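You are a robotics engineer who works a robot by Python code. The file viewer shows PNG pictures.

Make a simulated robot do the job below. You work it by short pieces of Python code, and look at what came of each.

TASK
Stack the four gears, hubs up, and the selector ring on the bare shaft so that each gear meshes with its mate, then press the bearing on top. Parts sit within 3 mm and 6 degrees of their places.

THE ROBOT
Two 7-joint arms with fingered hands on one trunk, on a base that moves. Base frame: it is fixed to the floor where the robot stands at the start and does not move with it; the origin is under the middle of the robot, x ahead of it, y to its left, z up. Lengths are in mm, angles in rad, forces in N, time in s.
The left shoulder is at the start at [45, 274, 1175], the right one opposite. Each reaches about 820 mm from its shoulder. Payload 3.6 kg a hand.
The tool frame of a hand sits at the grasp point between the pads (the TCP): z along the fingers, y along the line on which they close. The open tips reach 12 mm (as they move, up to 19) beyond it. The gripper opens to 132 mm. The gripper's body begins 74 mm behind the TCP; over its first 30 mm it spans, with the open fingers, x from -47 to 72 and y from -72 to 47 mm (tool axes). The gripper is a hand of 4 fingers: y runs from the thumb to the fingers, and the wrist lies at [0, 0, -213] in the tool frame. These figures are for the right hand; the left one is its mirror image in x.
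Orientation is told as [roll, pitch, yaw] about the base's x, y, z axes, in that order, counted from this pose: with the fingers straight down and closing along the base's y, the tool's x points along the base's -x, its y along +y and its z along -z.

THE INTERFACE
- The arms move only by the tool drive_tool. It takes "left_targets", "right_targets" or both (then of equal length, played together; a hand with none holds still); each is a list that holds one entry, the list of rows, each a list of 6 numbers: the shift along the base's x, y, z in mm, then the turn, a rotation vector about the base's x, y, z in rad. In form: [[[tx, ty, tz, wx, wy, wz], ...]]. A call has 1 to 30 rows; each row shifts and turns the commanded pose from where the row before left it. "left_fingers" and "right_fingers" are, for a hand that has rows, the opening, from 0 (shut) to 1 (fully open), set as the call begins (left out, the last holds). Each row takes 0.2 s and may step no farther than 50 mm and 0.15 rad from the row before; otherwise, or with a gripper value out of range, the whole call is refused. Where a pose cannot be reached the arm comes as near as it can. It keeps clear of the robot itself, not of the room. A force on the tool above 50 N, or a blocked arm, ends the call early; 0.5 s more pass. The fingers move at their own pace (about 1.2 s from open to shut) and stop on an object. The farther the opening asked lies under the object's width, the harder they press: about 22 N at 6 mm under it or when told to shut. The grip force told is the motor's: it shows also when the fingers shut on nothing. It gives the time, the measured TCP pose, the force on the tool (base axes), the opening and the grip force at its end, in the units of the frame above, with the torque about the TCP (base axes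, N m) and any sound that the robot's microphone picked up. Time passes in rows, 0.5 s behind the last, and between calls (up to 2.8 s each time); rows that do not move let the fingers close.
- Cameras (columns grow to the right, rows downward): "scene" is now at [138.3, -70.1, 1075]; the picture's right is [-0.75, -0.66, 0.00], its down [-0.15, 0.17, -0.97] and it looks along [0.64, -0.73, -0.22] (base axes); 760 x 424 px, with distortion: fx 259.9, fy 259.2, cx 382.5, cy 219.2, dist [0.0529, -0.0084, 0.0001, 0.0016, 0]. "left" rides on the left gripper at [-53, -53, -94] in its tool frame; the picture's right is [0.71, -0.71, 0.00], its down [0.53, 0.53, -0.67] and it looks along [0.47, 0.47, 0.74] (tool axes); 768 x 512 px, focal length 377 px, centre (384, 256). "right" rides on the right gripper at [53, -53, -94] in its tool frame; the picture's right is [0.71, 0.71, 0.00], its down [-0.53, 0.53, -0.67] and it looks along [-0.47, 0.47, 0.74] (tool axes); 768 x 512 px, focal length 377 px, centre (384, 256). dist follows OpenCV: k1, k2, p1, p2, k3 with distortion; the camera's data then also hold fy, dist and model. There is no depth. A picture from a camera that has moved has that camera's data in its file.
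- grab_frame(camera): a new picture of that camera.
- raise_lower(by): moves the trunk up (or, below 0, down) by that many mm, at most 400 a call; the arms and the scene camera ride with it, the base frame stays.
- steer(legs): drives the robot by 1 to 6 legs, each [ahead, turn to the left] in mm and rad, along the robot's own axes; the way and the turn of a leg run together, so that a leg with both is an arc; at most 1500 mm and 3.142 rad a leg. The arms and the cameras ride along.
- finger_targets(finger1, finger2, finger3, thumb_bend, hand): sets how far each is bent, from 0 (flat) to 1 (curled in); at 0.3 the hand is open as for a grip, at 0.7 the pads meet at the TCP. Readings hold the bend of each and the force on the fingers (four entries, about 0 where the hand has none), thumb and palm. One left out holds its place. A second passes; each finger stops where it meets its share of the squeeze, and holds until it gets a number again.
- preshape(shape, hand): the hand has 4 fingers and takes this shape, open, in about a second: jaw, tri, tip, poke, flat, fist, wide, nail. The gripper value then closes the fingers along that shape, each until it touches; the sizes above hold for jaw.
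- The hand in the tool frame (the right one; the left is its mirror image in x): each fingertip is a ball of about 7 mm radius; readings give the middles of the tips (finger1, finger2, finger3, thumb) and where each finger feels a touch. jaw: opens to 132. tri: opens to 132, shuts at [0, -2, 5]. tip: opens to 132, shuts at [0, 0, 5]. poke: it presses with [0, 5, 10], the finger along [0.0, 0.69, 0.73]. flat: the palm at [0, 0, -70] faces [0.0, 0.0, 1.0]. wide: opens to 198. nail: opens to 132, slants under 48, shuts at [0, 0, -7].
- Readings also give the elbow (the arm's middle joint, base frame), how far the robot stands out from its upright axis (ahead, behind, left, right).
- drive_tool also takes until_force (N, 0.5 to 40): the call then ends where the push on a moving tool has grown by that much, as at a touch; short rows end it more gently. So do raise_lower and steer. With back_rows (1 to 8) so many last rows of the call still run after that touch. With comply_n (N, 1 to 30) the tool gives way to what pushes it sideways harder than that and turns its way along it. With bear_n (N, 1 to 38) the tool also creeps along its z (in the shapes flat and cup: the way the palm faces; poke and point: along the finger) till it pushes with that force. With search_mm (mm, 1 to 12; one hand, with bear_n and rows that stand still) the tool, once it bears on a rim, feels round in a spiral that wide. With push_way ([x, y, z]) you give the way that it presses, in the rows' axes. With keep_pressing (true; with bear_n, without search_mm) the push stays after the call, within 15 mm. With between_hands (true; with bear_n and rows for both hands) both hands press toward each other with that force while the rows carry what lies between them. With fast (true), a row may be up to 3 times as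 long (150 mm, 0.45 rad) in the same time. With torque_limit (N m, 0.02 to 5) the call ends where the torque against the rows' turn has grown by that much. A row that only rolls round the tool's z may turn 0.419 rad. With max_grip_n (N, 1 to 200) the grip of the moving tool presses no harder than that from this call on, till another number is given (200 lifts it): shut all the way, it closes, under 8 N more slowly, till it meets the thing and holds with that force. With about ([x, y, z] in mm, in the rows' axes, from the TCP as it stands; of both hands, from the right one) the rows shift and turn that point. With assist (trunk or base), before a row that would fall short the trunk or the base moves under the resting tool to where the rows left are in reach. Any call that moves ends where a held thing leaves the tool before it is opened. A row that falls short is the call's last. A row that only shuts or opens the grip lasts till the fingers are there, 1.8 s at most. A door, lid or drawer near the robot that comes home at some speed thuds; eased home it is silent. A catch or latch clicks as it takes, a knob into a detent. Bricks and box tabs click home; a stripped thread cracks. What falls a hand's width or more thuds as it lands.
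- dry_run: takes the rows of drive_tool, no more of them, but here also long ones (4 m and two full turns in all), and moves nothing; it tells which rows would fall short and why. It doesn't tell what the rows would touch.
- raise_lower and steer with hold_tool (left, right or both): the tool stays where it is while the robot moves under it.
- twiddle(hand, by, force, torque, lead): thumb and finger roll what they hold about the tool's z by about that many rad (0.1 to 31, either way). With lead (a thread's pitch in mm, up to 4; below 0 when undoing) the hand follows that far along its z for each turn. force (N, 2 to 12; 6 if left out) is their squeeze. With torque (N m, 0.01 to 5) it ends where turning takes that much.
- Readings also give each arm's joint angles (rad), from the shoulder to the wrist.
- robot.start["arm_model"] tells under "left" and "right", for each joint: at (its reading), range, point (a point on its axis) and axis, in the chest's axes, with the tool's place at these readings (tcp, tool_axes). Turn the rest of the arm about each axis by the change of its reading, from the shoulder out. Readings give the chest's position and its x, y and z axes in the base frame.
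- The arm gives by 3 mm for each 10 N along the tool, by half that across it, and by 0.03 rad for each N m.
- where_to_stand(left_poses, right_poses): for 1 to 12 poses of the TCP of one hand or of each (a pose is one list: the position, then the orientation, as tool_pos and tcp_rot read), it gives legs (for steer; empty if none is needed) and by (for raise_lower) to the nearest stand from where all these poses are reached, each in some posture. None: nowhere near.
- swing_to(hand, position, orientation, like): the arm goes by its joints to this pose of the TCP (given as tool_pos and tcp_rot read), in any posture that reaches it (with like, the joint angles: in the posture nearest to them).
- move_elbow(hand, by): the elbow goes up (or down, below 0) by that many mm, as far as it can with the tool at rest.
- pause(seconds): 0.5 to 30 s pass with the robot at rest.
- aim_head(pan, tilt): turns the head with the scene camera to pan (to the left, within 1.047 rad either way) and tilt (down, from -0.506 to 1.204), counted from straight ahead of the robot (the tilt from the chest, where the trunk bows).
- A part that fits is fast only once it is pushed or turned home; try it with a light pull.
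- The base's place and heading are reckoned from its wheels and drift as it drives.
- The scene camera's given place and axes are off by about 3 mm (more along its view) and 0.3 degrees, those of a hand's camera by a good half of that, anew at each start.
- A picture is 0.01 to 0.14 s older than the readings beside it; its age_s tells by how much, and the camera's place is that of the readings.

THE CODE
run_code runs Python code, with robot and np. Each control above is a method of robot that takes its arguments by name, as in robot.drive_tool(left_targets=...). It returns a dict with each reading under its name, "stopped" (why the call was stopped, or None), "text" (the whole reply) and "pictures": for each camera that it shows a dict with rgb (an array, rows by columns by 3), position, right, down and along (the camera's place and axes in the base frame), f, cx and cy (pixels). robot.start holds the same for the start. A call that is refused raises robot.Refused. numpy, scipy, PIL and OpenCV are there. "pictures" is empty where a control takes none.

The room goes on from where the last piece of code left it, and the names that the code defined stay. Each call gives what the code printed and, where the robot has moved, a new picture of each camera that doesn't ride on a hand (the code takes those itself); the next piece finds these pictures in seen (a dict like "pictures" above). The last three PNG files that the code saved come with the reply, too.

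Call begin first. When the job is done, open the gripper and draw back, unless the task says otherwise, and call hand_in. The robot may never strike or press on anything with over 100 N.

Request:
begin()

```text
The code runs in /workdir/runs/start0.
time_s: 0.0
left_tool_pos: [348.6, -62.3, 1150.3]
left_tcp_rot: [-0.001, 0.0, -0.001]
left_wrist_force: [0.0, 0.1, -0.5]
left_ft_torque: [-0.04, -0.03, -0.03]
left_opening: 131.8
left_grasp_force: 0.1
left_shape: jaw
left_bend: [0.3, 0.3, 0.3, 0.3]
left_finger forces: [0.0, 0.0, 0.1, 0.0, 0.0, 0.0]
left_fingertips: [[-73.2, 0.4, 5.4], [0.3, 73.0, 5.3], [72.4, -0.8, 4.5], [0.3, -73.0, 5.0]]
left_joint angles: [1.981, 0.326, -1.079, 1.431, -1.22, 1.789, 0.033]
left_elbow: [328.9, 216.4, 1292.4]
right_tool_pos: [306.4, -474.6, 1198.4]
right_tcp_rot: [0.001, 0.0, 0.001]
right_wrist_force: [0.0, -0.7, -0.3]
right_ft_torque: [0.04, 0.01, 0.03]
right_opening: 131.8
right_grasp_force: 0.0
right_shape: jaw
right_bend: [0.3, 0.3, 0.3, 0.3]
right_finger forces: [0.0, 0.1, 0.0, 0.0, 0.0, 0.0]
right_fingertips: [[72.5, 0.0, 5.0], [0.1, 71.9, 5.0], [-71.2, -0.6, 5.8], [-0.6, -73.1, 5.0]]
right_joint angles: [0.147, 2.039, 0.372, 1.759, -0.984, 1.911, 1.97]
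right_elbow: [48.4, -556.0, 1298.2]
trunk travel left (down, up): [-425.0, 251.0]
robot x, y, heading: [1.8, -0.9, -0.002]
stands out: [430.0, 250.0, 345.0, 629.0]
chest position: [6.7, 0.1, 1147.2]
chest axes: [[0.9996, 0.0, -0.0293], [0.0, 1.0, 0.0001], [0.0293, -0.0001, 0.9996]]
head pan, tilt: [-0.848, 0.223]
at 0 s; pictures: scene
```

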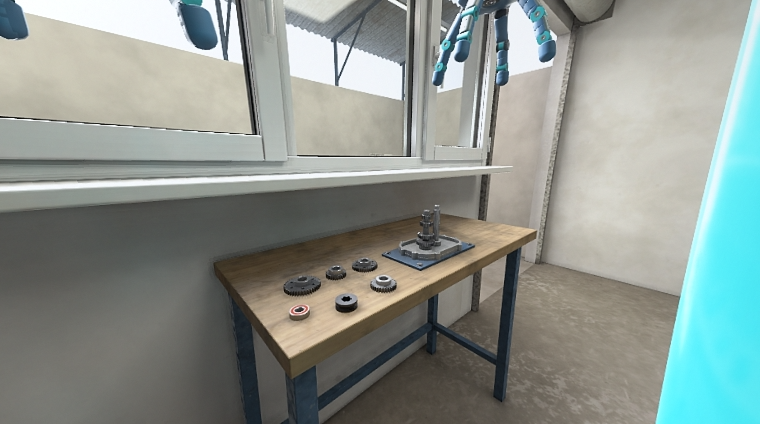

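```python
import pprint, cv2
from PIL import Image
s=robot.start
for k,v in s.items():
    if k not in('pictures','text'): print(k, v)
print({k:v for k,v in s['pictures']['scene'].items() if k!='rgb'})
im=s['pictures']['scene']['rgb']
Image.fromarray(im[180:400,200:560]).resize((1440,880),Image.LANCZOS).save('a.png')
print([m for m in dir(robot) if not m.startswith('_')])
```

```text
stopped None
time_s 0.0
left_tool_pos [348.6, -62.3, 1150.3]
left_tcp_rot [-0.001, 0.0, -0.001]
left_wrist_force [0.0, 0.1, -0.5]
left_ft_torque [-0.04, -0.03, -0.03]
left_opening 131.8
left_grasp_force 0.1
left_shape jaw
left_bend [0.3, 0.3, 0.3, 0.3]
left_finger forces [0.0, 0.0, 0.1, 0.0, 0.0, 0.0]
left_fingertips [[-73.2, 0.4, 5.4], [0.3, 73.0, 5.3], [72.4, -0.8, 4.5], [0.3, -73.0, 5.0]]
left_joint angles [1.981, 0.326, -1.079, 1.431, -1.22, 1.789, 0.033]
left_elbow [328.9, 216.4, 1292.4]
right_tool_pos [306.4, -474.6, 1198.4]
right_tcp_rot [0.001, 0.0, 0.001]
right_wrist_force [0.0, -0.7, -0.3]
right_ft_torque [0.04, 0.01, 0.03]
right_opening 131.8
right_grasp_force 0.0
right_shape jaw
right_bend [0.3, 0.3, 0.3, 0.3]
right_finger forces [0.0, 0.1, 0.0, 0.0, 0.0, 0.0]
right_fingertips [[72.5, 0.0, 5.0], [0.1, 71.9, 5.0], [-71.2, -0.6, 5.8], [-0.6, -73.1, 5.0]]
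right_joint angles [0.147, 2.039, 0.372, 1.759, -0.984, 1.911, 1.97]
right_elbow [48.4, -556.0, 1298.2]
trunk travel left (down, up) [-425.0, 251.0]
robot x, y, heading [1.8, -0.9, -0.002]
stands out [430.0, 250.0, 345.0, 629.0]
chest position [6.7, 0.1, 1147.2]
chest axes [[0.9996, 0.0, -0.0293], [0.0, 1.0, 0.0001], [0.0293, -0.0001, 0.9996]]
head pan, tilt [-0.848, 0.223]
arm_model {'left': {'at': [1.98095, 0.32673, -1.07774, 1.431, -1.22016, 1.78931, 0.03229], 'range': [[-1.15192, 2.96706], [-0.40143, 2.56563], [-2.56563, 2.56563], [0.03491, 2.51327], [-2.86234, 2.86234], [-2.00713, 2.00713], [-3.00197, 3.00197]], 'point': [[19.2, 214.7, 1.5], [37.6, 274.4, 28.3], [123.4, 265.7, 64.8], [318.6, 217.3, 154.6], [342.3, 128.6, 185.1], [334.9, -62.5, 227.4], [336.5, -62.5, 172.4]], 'axis': [[0.0002, -0.9554, -0.2955], [-0.3994, -0.271, 0.8758], [-0.9165, 0.0922, -0.3894], [0.3635, -0.2148, -0.9065], [0.0379, 0.9757, -0.216], [0.999, -0.0324, 0.0293], [-0.0293, 0.0002, 0.9996]], 'slides': [False, False, False, False, False, False, False], 'tcp': [341.1, -62.5, 14.6], 'tool_axes': [[-0.9996, 0.0, -0.0293], [0.0, 1.0, -0.0002], [0.0293, -0.0002, -0.9996]]}, 'right': {'at': [0.14731, 2.03889, 0.37245, 1.75964, -0.98349, 1.91183, 1.97048], 'range': [[-1.15192, 2.96706], [-0.40143, 2.56563], [-2.56563, 2.56563], [0.03491, 2.51327], [-2.86234, 2.86234], [-2.00713, 2.00713], [-3.00197, 3.00197]], 'point': [[19.2, -214.5, 1.5], [22.1, -282.5, 1.7], [19.8, -366.1, 43.8], [39.7, -555.1, 155.1], [122.8, -545.7, 203.6], [290.7, -473.8, 274.1], [292.3, -473.8, 219.1]], 'axis': [[-0.0002, -0.9553, 0.2956], [-0.9891, -0.0434, -0.1408], [-0.0248, -0.893, 0.4495], [-0.4952, 0.4016, 0.7704], [0.8576, 0.3675, 0.3597], [-0.3898, 0.9208, -0.0113], [0.0293, 0.0001, -0.9996]], 'slides': [False, False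, False, False, False, False, False], 'tcp': [297.0, -473.7, 61.3], 'tool_axes': [[-0.9996, -0.0009, -0.0293], [-0.0009, 1.0, 0.0001], [0.0293, 0.0001, -0.9996]]}}
{'position': array([ 138.3,  -70.1, 1075. ]), 'right': array([-7.507e-01, -6.607e-01,  5.000e-04]), 'down': array([-0.1472,  0.1666, -0.975 ]), 'along': array([ 0.6441, -0.7319, -0.2223]), 'f': 259.9, 'cx': 382.5, 'cy': 219.2, 'fy': 259.2, 'dist': array([ 0.0529, -0.0084,  0.0001,  0.0016,  0.    ]), 'model': 'radial', 'age_s': 0.031}
['Refused', 'start']
at 0 s; pictures: a.png
```

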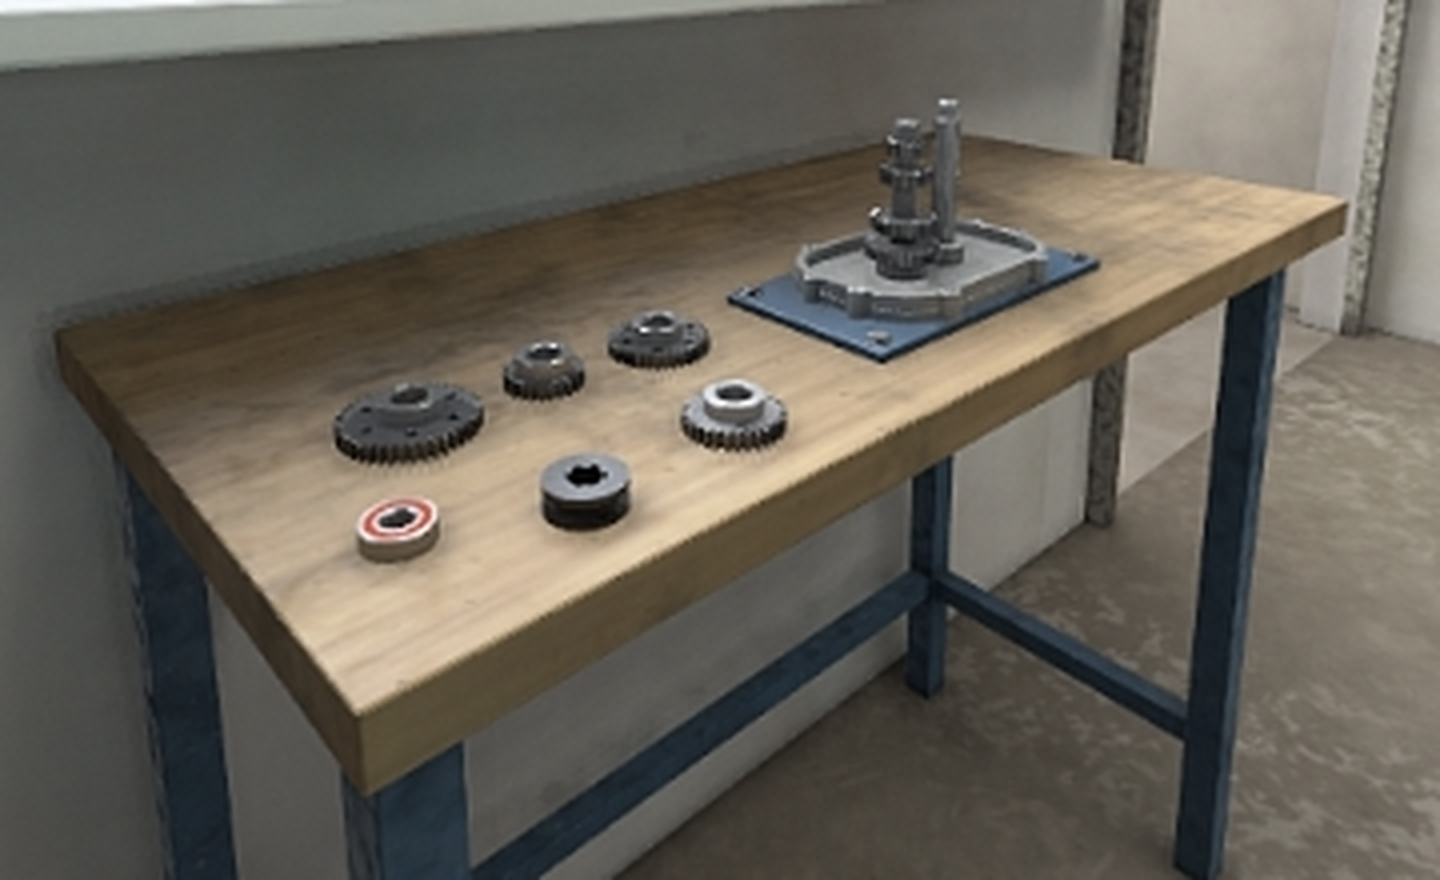

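```python
from scipy.spatial.transform import Rotation as Rot
np.set_printoptions(precision=3,suppress=True,linewidth=160)
def ray(p,u,v):
    if 'dist' in p and p['dist'] is not None:
        K=np.array([[p['f'],0,p['cx']],[0,p.get('fy',p['f']),p['cy']],[0,0,1.]])
        x,y=cv2.undistortPoints(np.array([[[u,v]]],float),K,np.array(p['dist'],float))[0,0]
    else:
        x=(u-p['cx'])/p['f'];y=(v-p['cy'])/p['f']
    d=np.array(p['right'])*x+np.array(p['down'])*y+np.array(p['along'])
    return np.array(p['position'],float),d/np.linalg.norm(d)
def onz(p,u,v,z):
    o,d=ray(p,u,v);return o+d*(z-o[2])/d[2]
def proj(p,P):
    P=np.atleast_2d(np.array(P,float))-np.array(p['position'])
    x=P@np.array(p['right']);y=P@np.array(p['down']);z=P@np.array(p['along'])
    x=x/z;y=y/z
    if 'dist' in p and p['dist'] is not None:
        k1,k2,p1,p2,k3=p['dist'];r2=x*x+y*y;f=1+k1*r2+k2*r2**2+k3*r2**3
        x,y=x*f+2*p1*x*y+p2*(r2+2*x*x),y*f+p1*(r2+2*y*y)+2*p2*x*y
    return np.stack([p['cx']+p['f']*x,p['cy']+p.get('fy',p['f'])*y],1)
p0=s['pictures']['scene']
for n,(u,v) in dict(legFR=(499,400),legBR=(432,353),wall=(440,343),wall2=(360,394)).items(): print(n,onz(p0,u,v,0))
for z in (700,750,800,850):
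    print(z,[onz(p0,u,v,z).round() for u,v in [(290,358),(536,230),(214,263),(440,214),(436,240),(300,313)]])
```

```text
legFR [  405.968 -1175.181     0.   ]
legBR [  780.534 -1224.521     0.   ]
wall [  787.486 -1328.226     0.   ]
wall2 [ 896.943 -772.152    0.   ]
700 [array([ 562., -281.,  700.]), array([  429., -1657.,   700.]), array([1210., -347.,  700.]), array([ 1029., -1700.,   700.]), array([  736., -1137.,   700.]), array([ 681., -375.,  700.])]
750 [array([ 505., -253.,  750.]), array([  391., -1445.,   750.]), array([1067., -310.,  750.]), array([  910., -1483.,   750.]), array([ 656., -995.,  750.]), array([ 609., -334.,  750.])]
800 [array([ 449., -225.,  800.]), array([  352., -1233.,   800.]), array([ 924., -273.,  800.]), array([  792., -1265.,   800.]), array([ 577., -853.,  800.]), array([ 536., -294.,  800.])]
850 [array([ 392., -197.,  850.]), array([  313., -1022.,   850.]), array([ 781., -236.,  850.]), array([  673., -1048.,   850.]), array([ 497., -710.,  850.]), array([ 464., -253.,  850.])]
at 0 s; pictures: none, as the robot has not moved
```

```python
def grab(c):
    r=robot.grab_frame(camera=c); return r['pictures'][c]
ims=[]
for pan,tilt in [(1.04,0.4),(0,0.5),(-1.04,0.7)]:
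    r=robot.aim_head(pan=pan,tilt=tilt); p=grab('scene'); ims.append(p)
Image.fromarray(np.vstack([p['rgb'] for p in ims])).save('a.png')
pl=grab('left');pr=grab('right')
Image.fromarray(np.vstack([pl['rgb'],pr['rgb']])).save('b.png')
for p in ims+[pl,pr]: print({k:v for k,v in p.items() if k!='rgb'})
```

```text
{'position': array([ 123.5,   79.8, 1058.6]), 'right': array([ 0.863, -0.506, -0.001]), 'down': array([-0.198, -0.336, -0.921]), 'along': array([ 0.466,  0.794, -0.39 ]), 'f': 259.9, 'cx': 382.5, 'cy': 219.2, 'fy': 259.2, 'dist': array([ 0.053, -0.008,  0.   ,  0.002,  0.   ]), 'model': 'radial', 'age_s': 0.034}
{'position': array([ 167.7,    0. , 1049.5]), 'right': array([ 0.001, -1.   , -0.   ]), 'down': array([-0.479, -0.   , -0.878]), 'along': array([ 0.878,  0.001, -0.479]), 'f': 259.9, 'cx': 382.5, 'cy': 219.2, 'fy': 259.2, 'dist': array([ 0.053, -0.008,  0.   ,  0.002,  0.   ]), 'model': 'radial', 'age_s': 0.032}
{'position': array([ 119.8,  -73.3, 1031.9]), 'right': array([-0.862, -0.508,  0.001]), 'down': array([-0.327,  0.554, -0.766]), 'along': array([ 0.388, -0.66 , -0.643]), 'f': 259.9, 'cx': 382.5, 'cy': 219.2, 'fy': 259.2, 'dist': array([ 0.053, -0.008,  0.   ,  0.002,  0.   ]), 'model': 'radial', 'age_s': 0.029}
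{'position': array([ 401.8, -115.5, 1242.4]), 'right': array([-0.707, -0.707,  0.001]), 'down': array([-0.525,  0.526,  0.669]), 'along': array([-0.474,  0.473, -0.743]), 'f': 377.2, 'cx': 384.0, 'cy': 256.0, 'age_s': 0.034}
{'position': array([ 252.4, -527.4, 1292.2]), 'right': array([-0.708,  0.706,  0.001]), 'down': array([0.526, 0.527, 0.667]), 'along': array([ 0.471,  0.473, -0.745]), 'f': 377.2, 'cx': 384.0, 'cy': 256.0, 'age_s': 0.028}
at 6 s; pictures: scene, a.png, b.png
```

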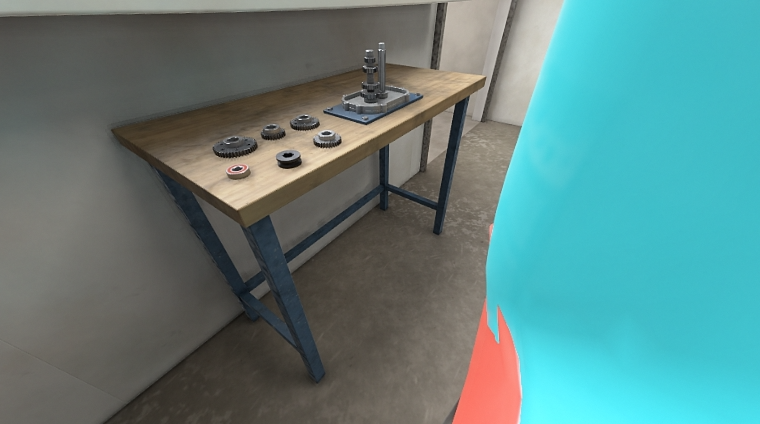

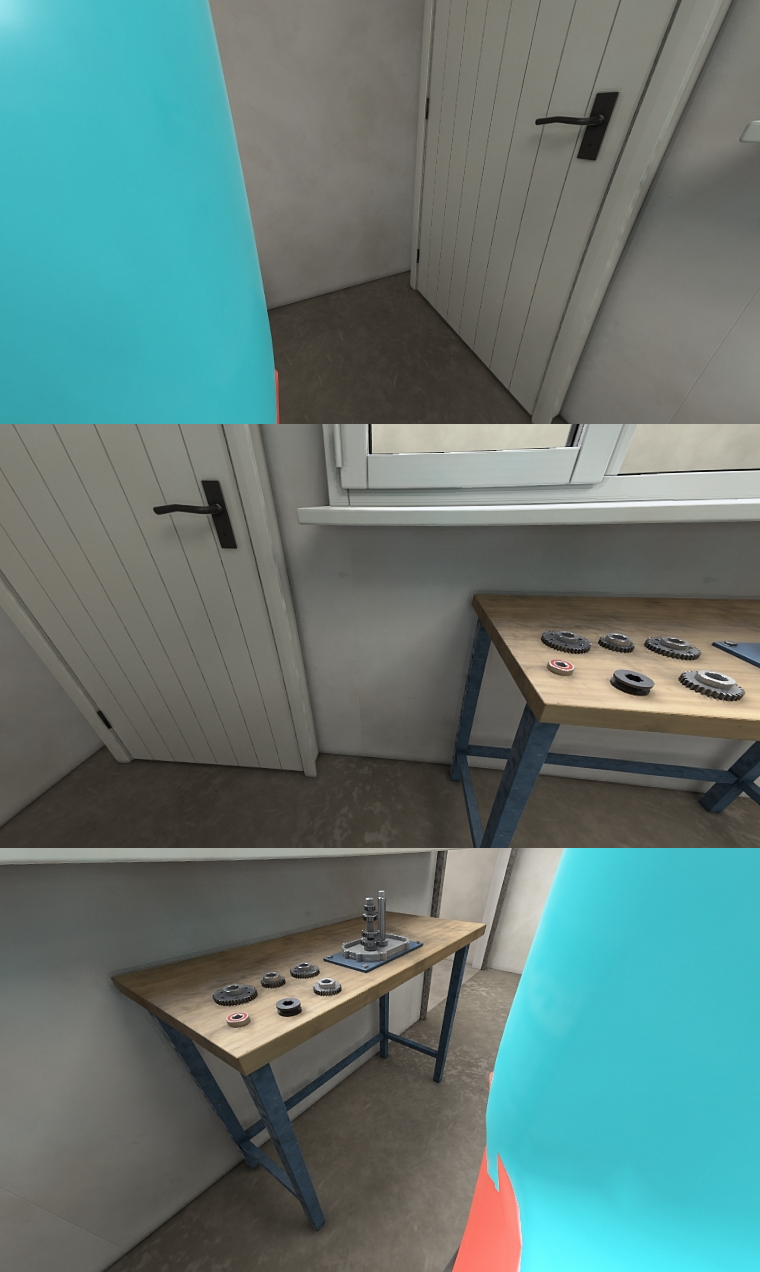

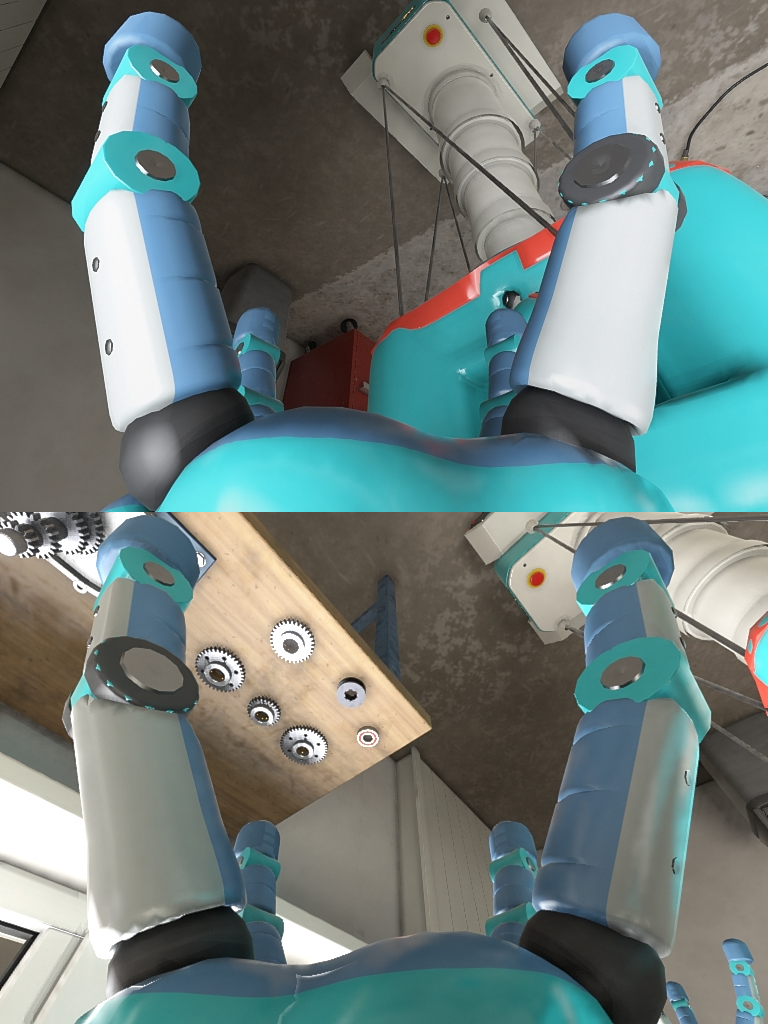

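```python
def tri(obs):
    A=np.zeros((3,3));b=np.zeros(3);R=[]
    for p,u,v in obs:
        o,d=ray(p,u,v);M=np.eye(3)-np.outer(d,d);A+=M;b+=M@o;R.append((o,M))
    P=np.linalg.solve(A,b)
    return P,[round(float(np.linalg.norm(M@(P-o))),1) for o,M in R]
print('corner',tri([(p0,290,358),(ims[1],546,704-424),(ims[2],239,210),(pr,431,729-512)]))
print('bearing',tri([(p0,299.5,309.5),(ims[1],561,664-424),(ims[2],237.5,168.5),(pr,368,738-512)]))
print('ring',tri([(p0,346.5,298.5),(ims[1],633,677-424),(ims[2],288.5,155),(pr,351,694-512)]))
print('sill', onz(ims[1],300,515-424,1000), [ray(ims[1],300,515-424)], )
print('wall',onz(ims[1],320,753-424,0),onz(ims[1],440,763-424,0))
for c in ([1.04,0],): pass
print(robot.where_to_stand(right_poses=[[570,-880,1000,0,0,0],[570,-880,850,0,0,0],[540,-294,830,0,0,0],[650,-350,830,0,0,0]]))
```

```text
corner (array([ 448.322, -223.898,  801.025]), [0.7, 0.2, 1.9, 2.7])
bearing (array([ 527.482, -287.4  ,  813.961]), [0.7, 1.0, 0.7, 0.4])
ring (array([ 485.523, -360.878,  818.766]), [0.6, 2.0, 1.0, 0.6])
sill [1227.457  299.478 1000.   ] [(array([ 167.7,    0. , 1049.5]), array([ 0.961,  0.272, -0.045]))]
wall [1006.202  295.88     0.   ] [ 954.438 -259.294    0.   ]
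{'stopped': None, 'text': 'legs: [[0.0, -1.107], [335.4, 0.0], [0.0, 1.368]]\nby: 0.0', 'legs': [[0.0, -1.107], [335.4, 0.0], [0.0, 1.368]], 'by': 0.0, 'pictures': {}}
at 6 s; pictures: scene
```

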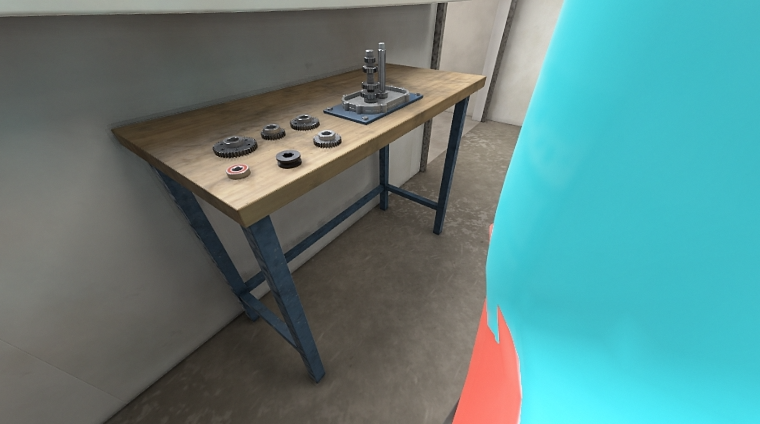

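```python
def brief(r,hands=('left','right')):
    out=['t=%.1f'%r['time_s'],'stopped=%s'%r['stopped']]
    for h in hands:
        out.append('\n %s pos %s rot %s F %s T %s open %s grip %s'%(h,r[h+'_tool_pos'],r[h+'_tcp_rot'],r[h+'_wrist_force'],r[h+'_ft_torque'],r[h+'_opening'],r[h+'_grasp_force']))
    print(' '.join(out))
r=robot.steer(legs=[[0,-0.6]]); print(r['text'])
r=robot.aim_head(pan=-1.04,tilt=0.3)
pl=grab('left');pr=grab('right')
Image.fromarray(np.vstack([pl['rgb'],pr['rgb']])).save('b.png')
```

```text
time_s: 8.2
left_tool_pos: [268.9, -224.7, 1149.9]
left_tcp_rot: [-0.001, 0.002, -0.587]
left_wrist_force: [-0.1, -0.2, -0.3]
left_ft_torque: [0.02, 0.02, -0.02]
left_opening: 131.8
left_grasp_force: 0.1
left_shape: jaw
left_bend: [0.3, 0.3, 0.3, 0.3]
left_finger forces: [0.1, 0.0, 0.0, 0.0, 0.0, 0.0]
left_fingertips: [[-73.2, 0.4, 5.4], [0.3, 73.0, 5.3], [72.4, -0.8, 4.5], [0.3, -73.0, 5.0]]
left_joint angles: [1.981, 0.325, -1.079, 1.428, -1.222, 1.789, 0.031]
left_elbow: [406.1, 22.0, 1294.9]
right_tool_pos: [5.5, -543.6, 1197.2]
right_tcp_rot: [0.0, 0.002, -0.584]
right_wrist_force: [-0.2, 0.4, -0.2]
right_ft_torque: [-0.01, -0.02, -0.01]
right_opening: 131.8
right_grasp_force: 0.1
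right_shape: jaw
right_bend: [0.3, 0.3, 0.3, 0.3]
right_finger forces: [0.0, 0.0, 0.0, 0.1, 0.0, 0.0]
right_fingertips: [[72.5, 0.0, 5.0], [0.1, 71.9, 5.0], [-71.2, -0.6, 5.8], [-0.6, -73.1, 5.0]]
right_joint angles: [0.152, 2.033, 0.37, 1.761, -0.988, 1.916, 1.97]
right_elbow: [-251.9, -473.6, 1297.3]
trunk travel left (down, up): [-425.0, 251.0]
robot x, y, heading: [12.5, 21.5, -0.582]
stands out: [430.0, 255.0, 345.0, 630.0]
chest position: [18.3, 17.2, 1147.7]
chest axes: [[0.8338, -0.5513, -0.0292], [0.5515, 0.8342, 0.0], [0.0244, -0.0161, 0.9996]]
head pan, tilt: [-1.038, 0.698]
at 9 s; pictures: scene, b.png
```

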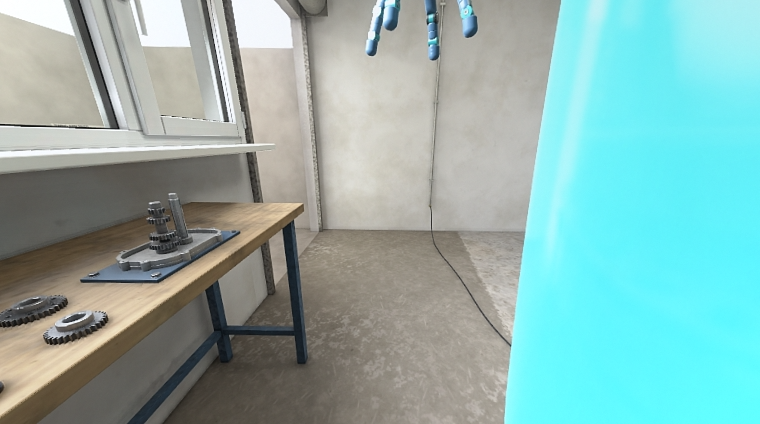

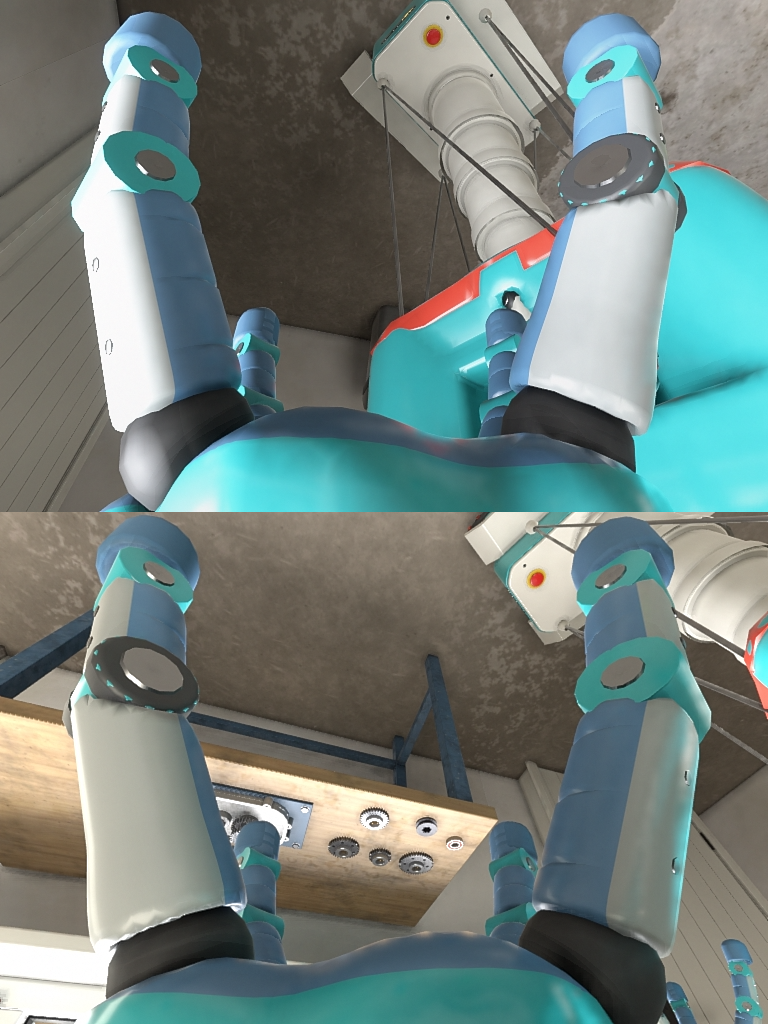

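```python
r=robot.steer(legs=[[0,-0.97],[660,0]]); print(r['stopped'],r['robot x, y, heading'],r['stands out'])
if not r['stopped']:
    h=r['robot x, y, heading'][2]
    r=robot.steer(legs=[[0,-0.096-h]]); print(r['text'])
r=robot.aim_head(pan=0,tilt=0.5)
```

```text
None [30.6, -629.6, -1.551] [430.0, 261.0, 345.0, 630.0]
time_s: 20.7
left_tool_pos: [370.1, -784.5, 1149.8]
left_tcp_rot: [0.001, 0.002, -0.107]
left_wrist_force: [-0.4, -0.1, 0.0]
left_ft_torque: [-0.03, -0.02, -0.01]
left_opening: 131.8
left_grasp_force: 0.0
left_shape: jaw
left_bend: [0.3, 0.3, 0.3, 0.3]
left_finger forces: [0.1, 0.0, 0.1, 0.0, 0.1, 0.0]
left_fingertips: [[-73.2, 0.4, 5.4], [0.3, 73.0, 5.3], [72.4, -0.8, 4.5], [0.3, -73.0, 5.0]]
left_joint angles: [1.977, 0.33, -1.079, 1.436, -1.222, 1.787, 0.031]
left_elbow: [379.7, -502.7, 1291.2]
right_tool_pos: [283.5, -1190.1, 1196.8]
right_tcp_rot: [-0.002, 0.002, -0.104]
right_wrist_force: [-0.2, 0.0, -0.5]
right_ft_torque: [-0.03, -0.02, 0.01]
right_opening: 131.8
right_grasp_force: 0.0
right_shape: jaw
right_bend: [0.3, 0.3, 0.3, 0.3]
right_finger forces: [0.1, 0.1, 0.1, 0.1, 0.0, 0.0]
right_fingertips: [[72.5, 0.0, 5.0], [0.1, 71.9, 5.0], [-71.2, -0.6, 5.8], [-0.6, -73.1, 5.0]]
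right_joint angles: [0.15, 2.037, 0.368, 1.765, -0.984, 1.909, 1.974]
right_elbow: [23.1, -1246.0, 1302.4]
trunk travel left (down, up): [-425.0, 251.0]
robot x, y, heading: [27.2, -683.8, -0.109]
stands out: [431.0, 256.0, 345.0, 629.0]
chest position: [36.1, -686.9, 1147.2]
chest axes: [[0.9939, -0.1061, -0.0295], [0.1061, 0.9944, 0.0], [0.0294, -0.0031, 0.9996]]
head pan, tilt: [-1.04, 0.3]
at 22 s; pictures: scene
```

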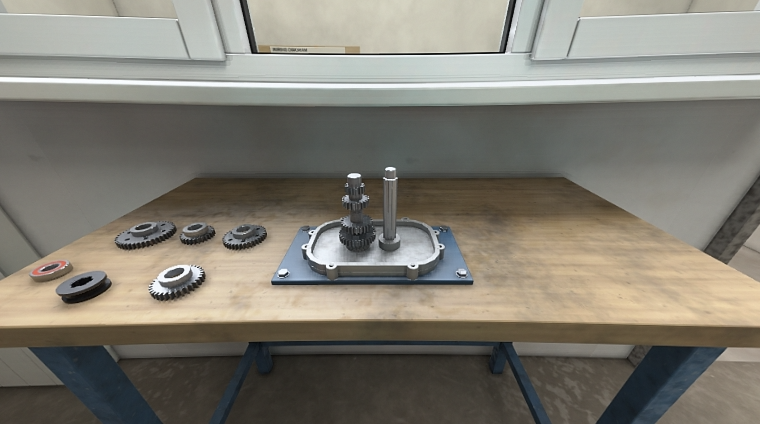

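```python
p1=seen['scene']
def crop(p,u0,v0,u1,v1,k,name=None):
    im=Image.fromarray(p['rgb'][v0:v1,u0:u1]).resize((int((u1-u0)*k),int((v1-v0)*k)),Image.BICUBIC)
    if name: im.save(name)
    return im
crop(p1,300,150,450,290,7,'a.png')
print({k:v for k,v in p1.items() if k!='rgb'})
print('shaft top',tri([(p0,437,205.5),(ims[2],381.5,43),(p1,390.5,169)]))
print('lay top',tri([(p0,427,211),(ims[2],369,51),(p1,354,176)]))
for n,(u,v) in dict(bearing=(51,268),ring=(83,281),g1=(145,228),g2=(196,227),g3=(244,229),g4=(176,272)).items(): print(n,onz(p1,u,v,818))
print([onz(p1,u,v,800) for u,v in [(100,322),(380,321),(660,324),(196,178),(563,178)]])
```

```text
{'position': array([ 195.7, -704.9, 1049.4]), 'right': array([-0.106, -0.994,  0.   ]), 'down': array([-0.477,  0.051, -0.877]), 'along': array([ 0.872, -0.093, -0.48 ]), 'f': 259.9, 'cx': 382.5, 'cy': 219.2, 'fy': 259.2, 'dist': array([ 0.053, -0.008,  0.   ,  0.002,  0.   ]), 'model': 'radial', 'age_s': 0.026}
shaft top (array([ 521.75 , -750.119,  943.469]), [0.8, 0.3, 0.5])
lay top (array([ 527.224, -702.324,  933.025]), [1.6, 1.3, 1.3])
bearing [ 528.542 -298.071  818.   ]
ring [ 495.589 -360.188  818.   ]
g1 [ 627.812 -346.127  818.   ]
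g2 [ 622.234 -427.054  818.   ]
g3 [ 606.328 -509.674  818.   ]
g4 [ 499.868 -461.92   818.   ]
[array([ 442.008, -410.386,  800.   ]), array([ 404.192, -724.147,  800.   ]), array([  373.373, -1034.501,   800.   ]), array([ 936.184, -271.495,  800.   ]), array([  829.335, -1265.319,   800.   ])]
at 22 s; pictures: a.png
```

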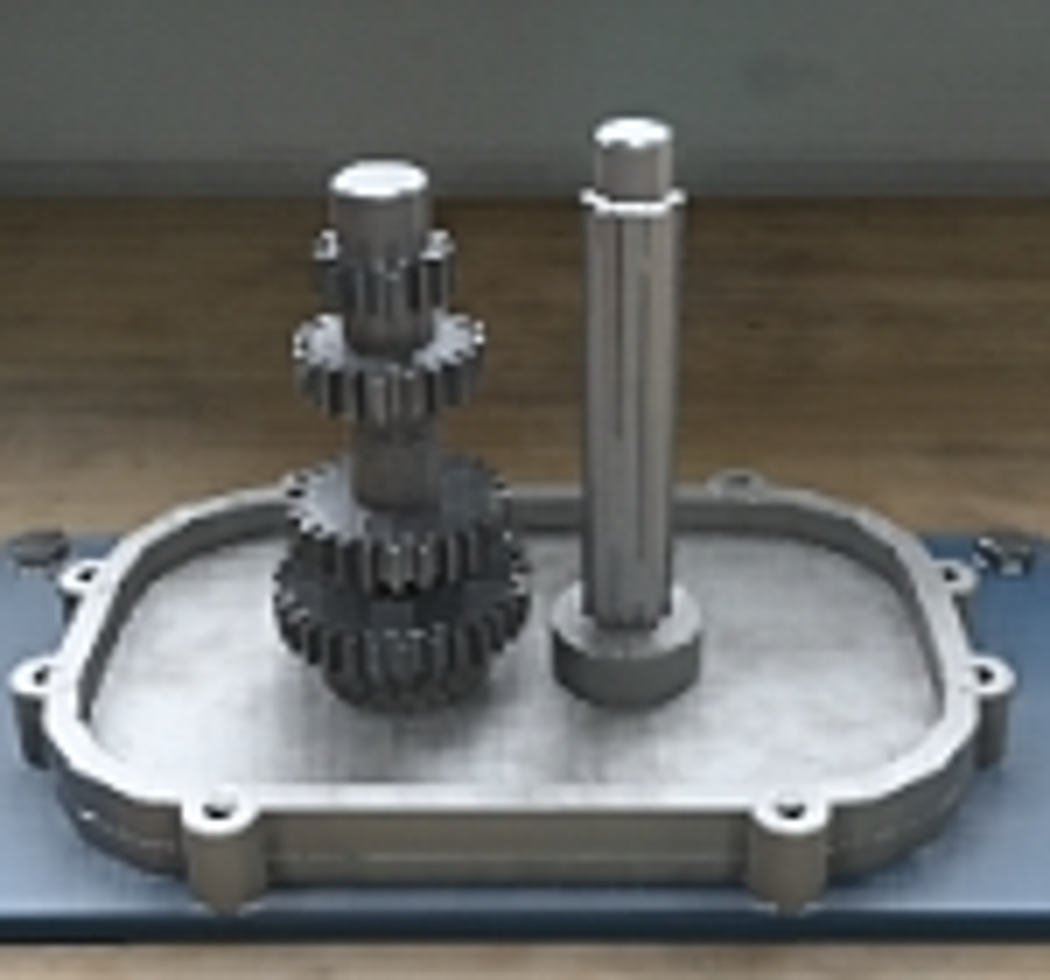

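```python
R0=np.diag([-1.,1,-1])
def RM(rpy): return Rot.from_euler('xyz',rpy).as_matrix()@R0
def RPY(R): return Rot.from_matrix(R@R0.T).as_euler('xyz')
last={}
def upd(r):
    if 'left_tool_pos' in r: last.clear(); last.update(r)
    return r
def rd(t=0.5): return upd(robot.pause(seconds=t))
def pose(h,r=None):
    r=r or last
    return np.array(r[h+'_tool_pos'],float),RM(r[h+'_tcp_rot'])
def mkrows(dp,w,st=35,sr=0.12,nmin=1):
    n=int(max(nmin,np.ceil(np.linalg.norm(dp)/st),np.ceil(np.linalg.norm(w)/sr)))
    return [list(map(float,np.r_[np.array(dp)/n,np.array(w)/n]))]*n
def drive(h,rows,fingers=None,**kw):
    r=None
    for i in range(0,len(rows),30):
        a={h+'_targets':[rows[i:i+30]]}
        if fingers is not None and i==0: a[h+'_fingers']=float(fingers)
        r=upd(robot.drive_tool(**a,**kw))
        if r['stopped']: print('STOP',r['stopped']); break
    return r
def delta(h,P,R):
    p,Rc=pose(h)
    dp=np.zeros(3) if P is None else np.array(P,float)-p
    w=np.zeros(3) if R is None else Rot.from_matrix(R@Rc.T).as_rotvec()
    return dp,w
def goto(h,P=None,R=None,st=35,sr=0.12,**kw):
    dp,w=delta(h,P,R)
    return drive(h,mkrows(dp,w,st,sr),**kw)
def dry(h,P=None,R=None):
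    dp,w=delta(h,P,R)
    return robot.dry_run(**{h+'_targets':[mkrows(dp,w,100,0.3)]})['text']
def grab(c):
    r=robot.grab_frame(camera=c); upd(r); p=r['pictures'][c]; 
    p['rd']={k:v for k,v in last.items() if k not in('pictures','text')}
    return p
CAM={'left':dict(pos=np.array([-53,-53,-94.]),al=np.array([.473,.473,.743])),'right':dict(pos=np.array([53,-53,-94.]),al=np.array([-.473,.473,.743]))}
r=rd()
print(dry('left',[480,-420,1050],RM([0,0,-1.57])))
print(dry('left',[480,-420,1050],RM([0,0,-2.4])))
print(dry('left',[560,-380,1000],RM([0,0,0])))
print(dry('right',[500,-850,1050],RM([0,0,0.6])))
print(list(robot.grab_frame(camera='left').keys()))
```

```text
every row is in reach
left fingertips at the last pose, as now bent (base frame): [[480.0, -494.0, 1046.0], [553.0, -421.0, 1046.0], [480.0, -348.0, 1046.0], [407.0, -421.0, 1046.0]]
every row is in reach
left fingertips at the last pose, as now bent (base frame): [[426.0, -470.0, 1047.0], [529.0, -474.0, 1046.0], [534.0, -371.0, 1046.0], [430.0, -366.0, 1047.0]]
every row is in reach
left fingertips at the last pose, as now bent (base frame): [[633.0, -381.0, 996.0], [560.0, -308.0, 996.0], [487.0, -380.0, 996.0], [560.0, -454.0, 996.0]]
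right hand would fall short: row 4, 5 (row 4: joint 1, 2 at its end (1 is at the shoulder); short by 82.0 mm and 0.14 rad; another posture of the arm reaches the last pose; with assist the robot looks for a place from which the rows are in reach)
right fingertips at the last pose, as now bent (base frame): [[440.0, -892.0, 1048.0], [458.0, -792.0, 1048.0], [558.0, -811.0, 1048.0], [540.0, -911.0, 1047.0]]
['stopped', 'text', 'taken', 'pictures']
at 23 s; pictures: scene
```

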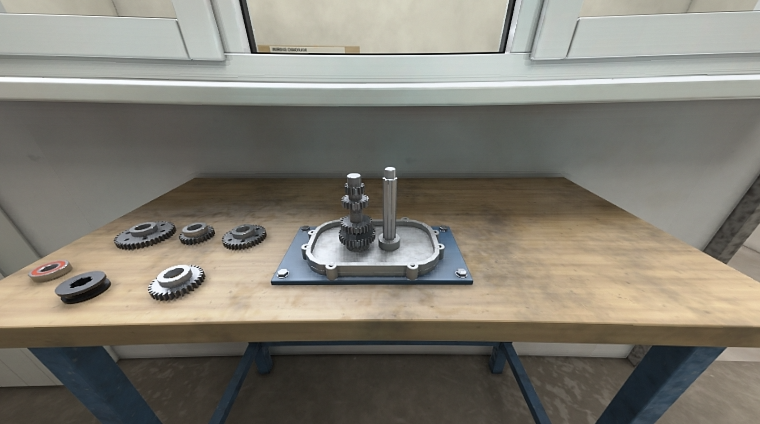

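```python
def Rz(a): return Rot.from_euler('z',a).as_matrix()
def Ry(a): return Rot.from_euler('y',a).as_matrix()
def Rx(a): return Rot.from_euler('x',a).as_matrix()
HD=-0.106
Rdown=Rz(HD)@Ry(-0.733)@RM([0,0,np.pi/4])
print(Rdown@CAM['left']['al'],RPY(Rdown))
def camgo(h,C,R,**kw): return goto(h,np.array(C)-R@CAM[h]['pos'],R,**kw)
P=np.array([560,-410,1090])-Rdown@CAM['left']['pos'];print(P)
print(dry('left',[500,-500,1100],RM([0,0,0.3])))
print(dry('left',P,Rdown))
```

```text
[ 0. -0. -1.] [-0.567 -0.493  0.826]
[ 567.152 -410.761  969.991]
every row is in reach
left fingertips at the last pose, as now bent (base frame): [[570.0, -479.0, 1096.0], [478.0, -431.0, 1096.0], [430.0, -522.0, 1096.0], [521.0, -570.0, 1096.0]]
every row is in reach
left fingertips at the last pose, as now bent (base frame): [[614.0, -364.0, 1002.0], [538.0, -356.0, 933.0], [527.0, -459.0, 933.0], [603.0, -467.0, 1002.0]]
at 23 s; pictures: scene
```

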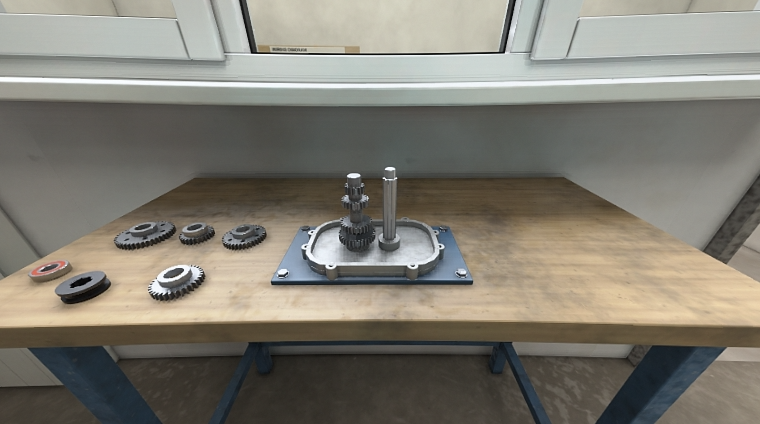

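```python
r=goto('left',[500,-500,1100],RM([0,0,0.3]))
r=goto('left',P,Rdown); brief(r); print(r['left_joint angles'],r['left_elbow'])
pa=grab('left'); Image.fromarray(pa['rgb']).resize((1536,1024),Image.BICUBIC).save('a.png')
```

```text
t=28.1 stopped=None 
 left pos [564.5, -408.6, 970.9] rot [-0.572, -0.485, 0.826] F [0.1, 1.4, 0.0] T [0.01, -0.02, -0.03] open 131.8 grip 0.0 
 right pos [283.5, -1188.9, 1196.0] rot [-0.002, 0.002, -0.105] F [-0.6, -0.3, -0.6] T [0.01, 0.0, -0.01] open 131.8 grip 0.0
[1.161, 1.466, -1.223, 2.211, -2.29, 1.042, 0.49] [275.0, -152.2, 1187.7]
at 28 s; pictures: scene, a.png
```

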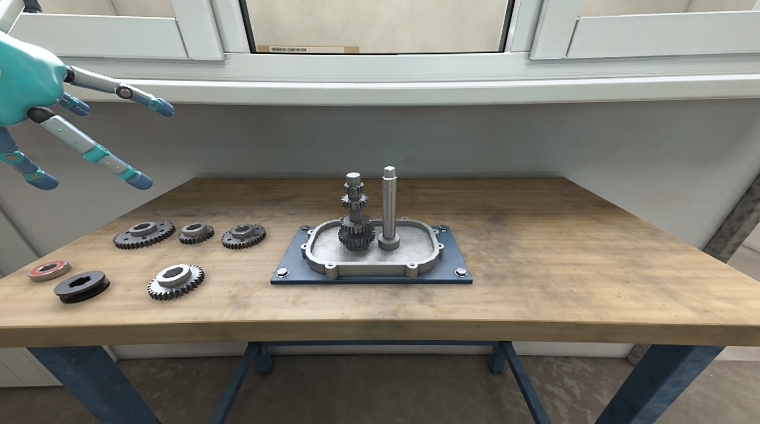

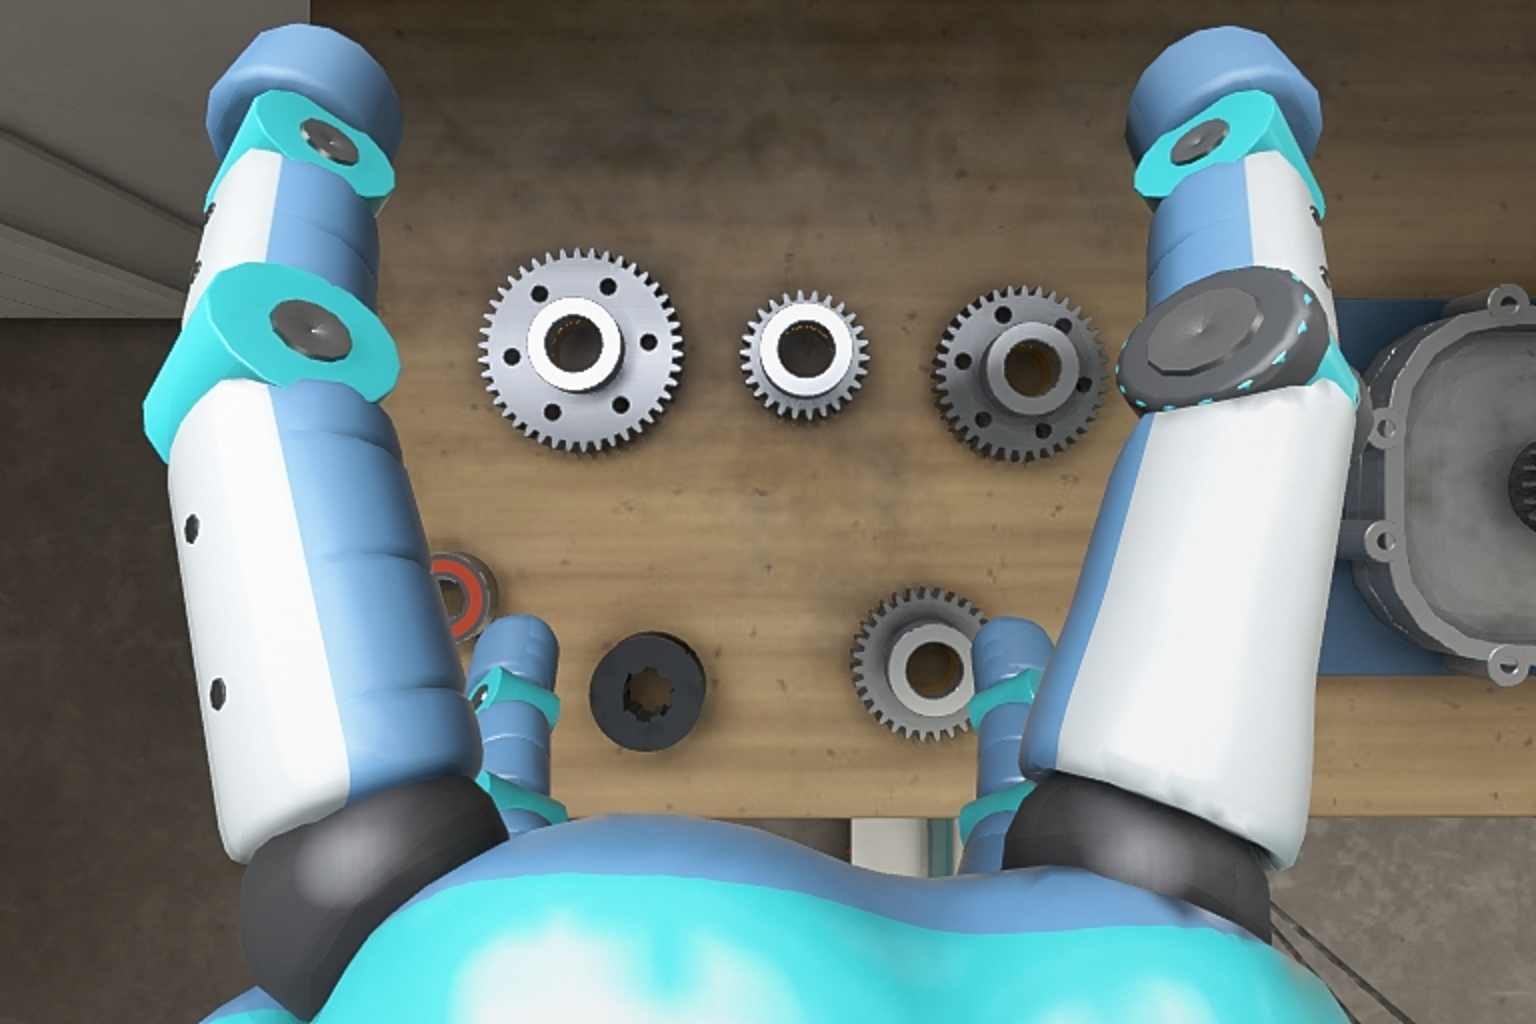

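```python
for n,(u,v) in dict(big=(574,343),small=(806,348),third=(1032,368),second=(934,670),ring=(647,694),bear=(448,598)).items(): print(n,onz(pa,u/2,v/2,820))
tops={}
for n,C in dict(a=[610,-385,1020],b=[600,-470,1020],c=[520,-440,1020],d=[520,-335,1020]).items():
    r=camgo('left',C,Rdown); rd(); tops[n]=grab('left')
def sheet(ps,cols=2,box=None,k=1,name='a.png'):
    ims=[p['rgb'] if isinstance(p,dict) else p for p in ps]
    if box: ims=[i[box[1]:box[3],box[0]:box[2]] for i in ims]
    while len(ims)%cols: ims.append(np.zeros_like(ims[0]))
    a=np.vstack([np.hstack(ims[i:i+cols]) for i in range(0,len(ims),cols)])
    Image.fromarray(a).resize((int(a.shape[1]*k),int(a.shape[0]*k)),Image.BICUBIC).save(name)
sheet(list(tops.values()),box=(200,100,580,360),k=2)
```

```text
big [ 625.959 -347.866  820.   ]
small [ 615.405 -429.965  820.   ]
third [ 599.695 -509.696  820.   ]
second [ 496.006 -463.132  820.   ]
ring [ 498.675 -360.237  820.   ]
bear [ 540.413 -293.532  820.   ]
at 36 s; pictures: scene, a.png
```

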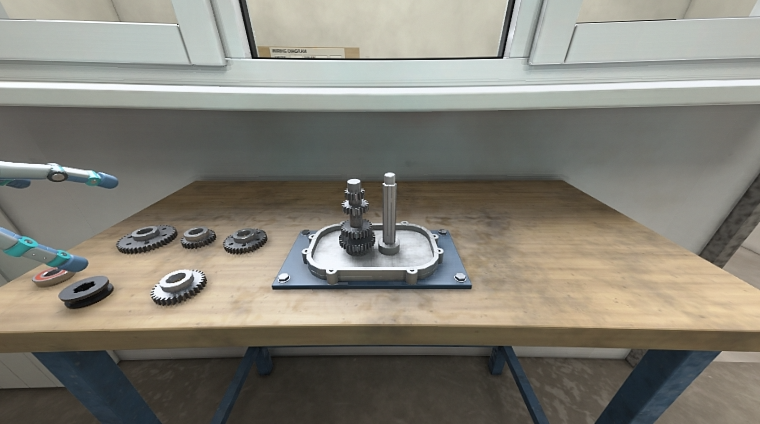

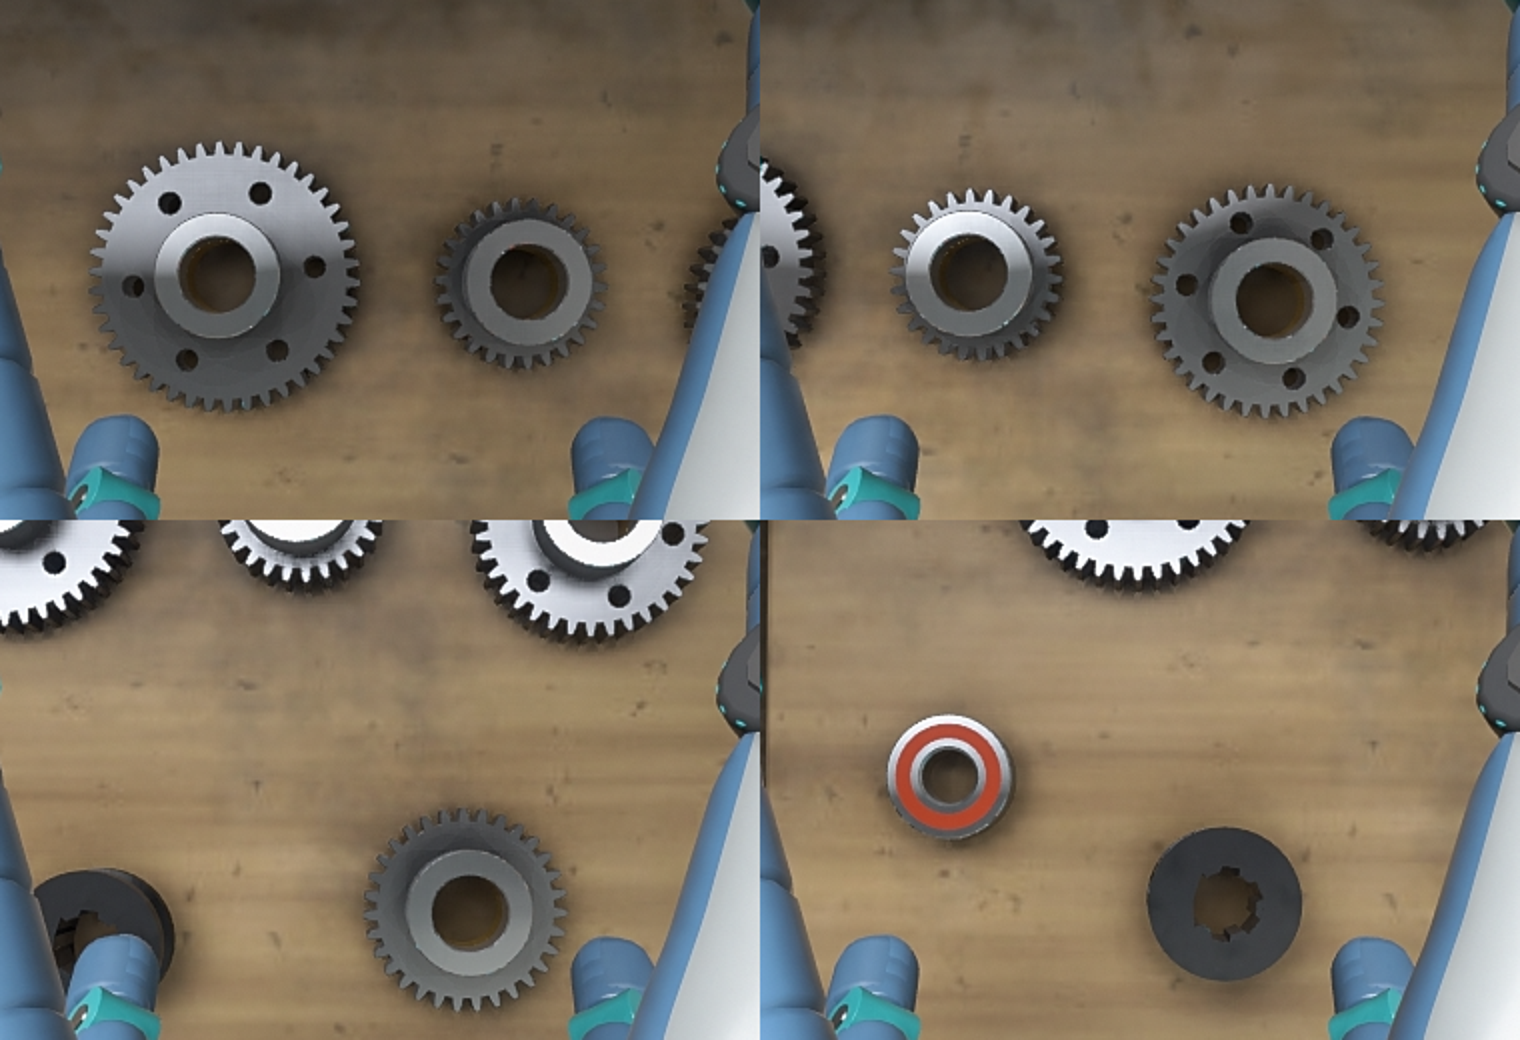

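```python
r=camgo('left',[540,-400,1140],Rdown)
print(dry('left',np.array([522,-750,1130])-Rdown@CAM['left']['pos'],Rdown))
Rd2=Rz(-0.7)@Rdown
print(dry('left',np.array([522,-750,1130])-Rd2@CAM['left']['pos'],Rd2))
```

```text
every row is in reach
left fingertips at the last pose, as now bent (base frame): [[575.0, -702.0, 1040.0], [499.0, -694.0, 971.0], [488.0, -797.0, 971.0], [564.0, -805.0, 1041.0]]
every row is in reach
left fingertips at the last pose, as now bent (base frame): [[592.0, -748.0, 1040.0], [539.0, -693.0, 971.0], [464.0, -764.0, 971.0], [517.0, -820.0, 1041.0]]
at 37 s; pictures: scene
```

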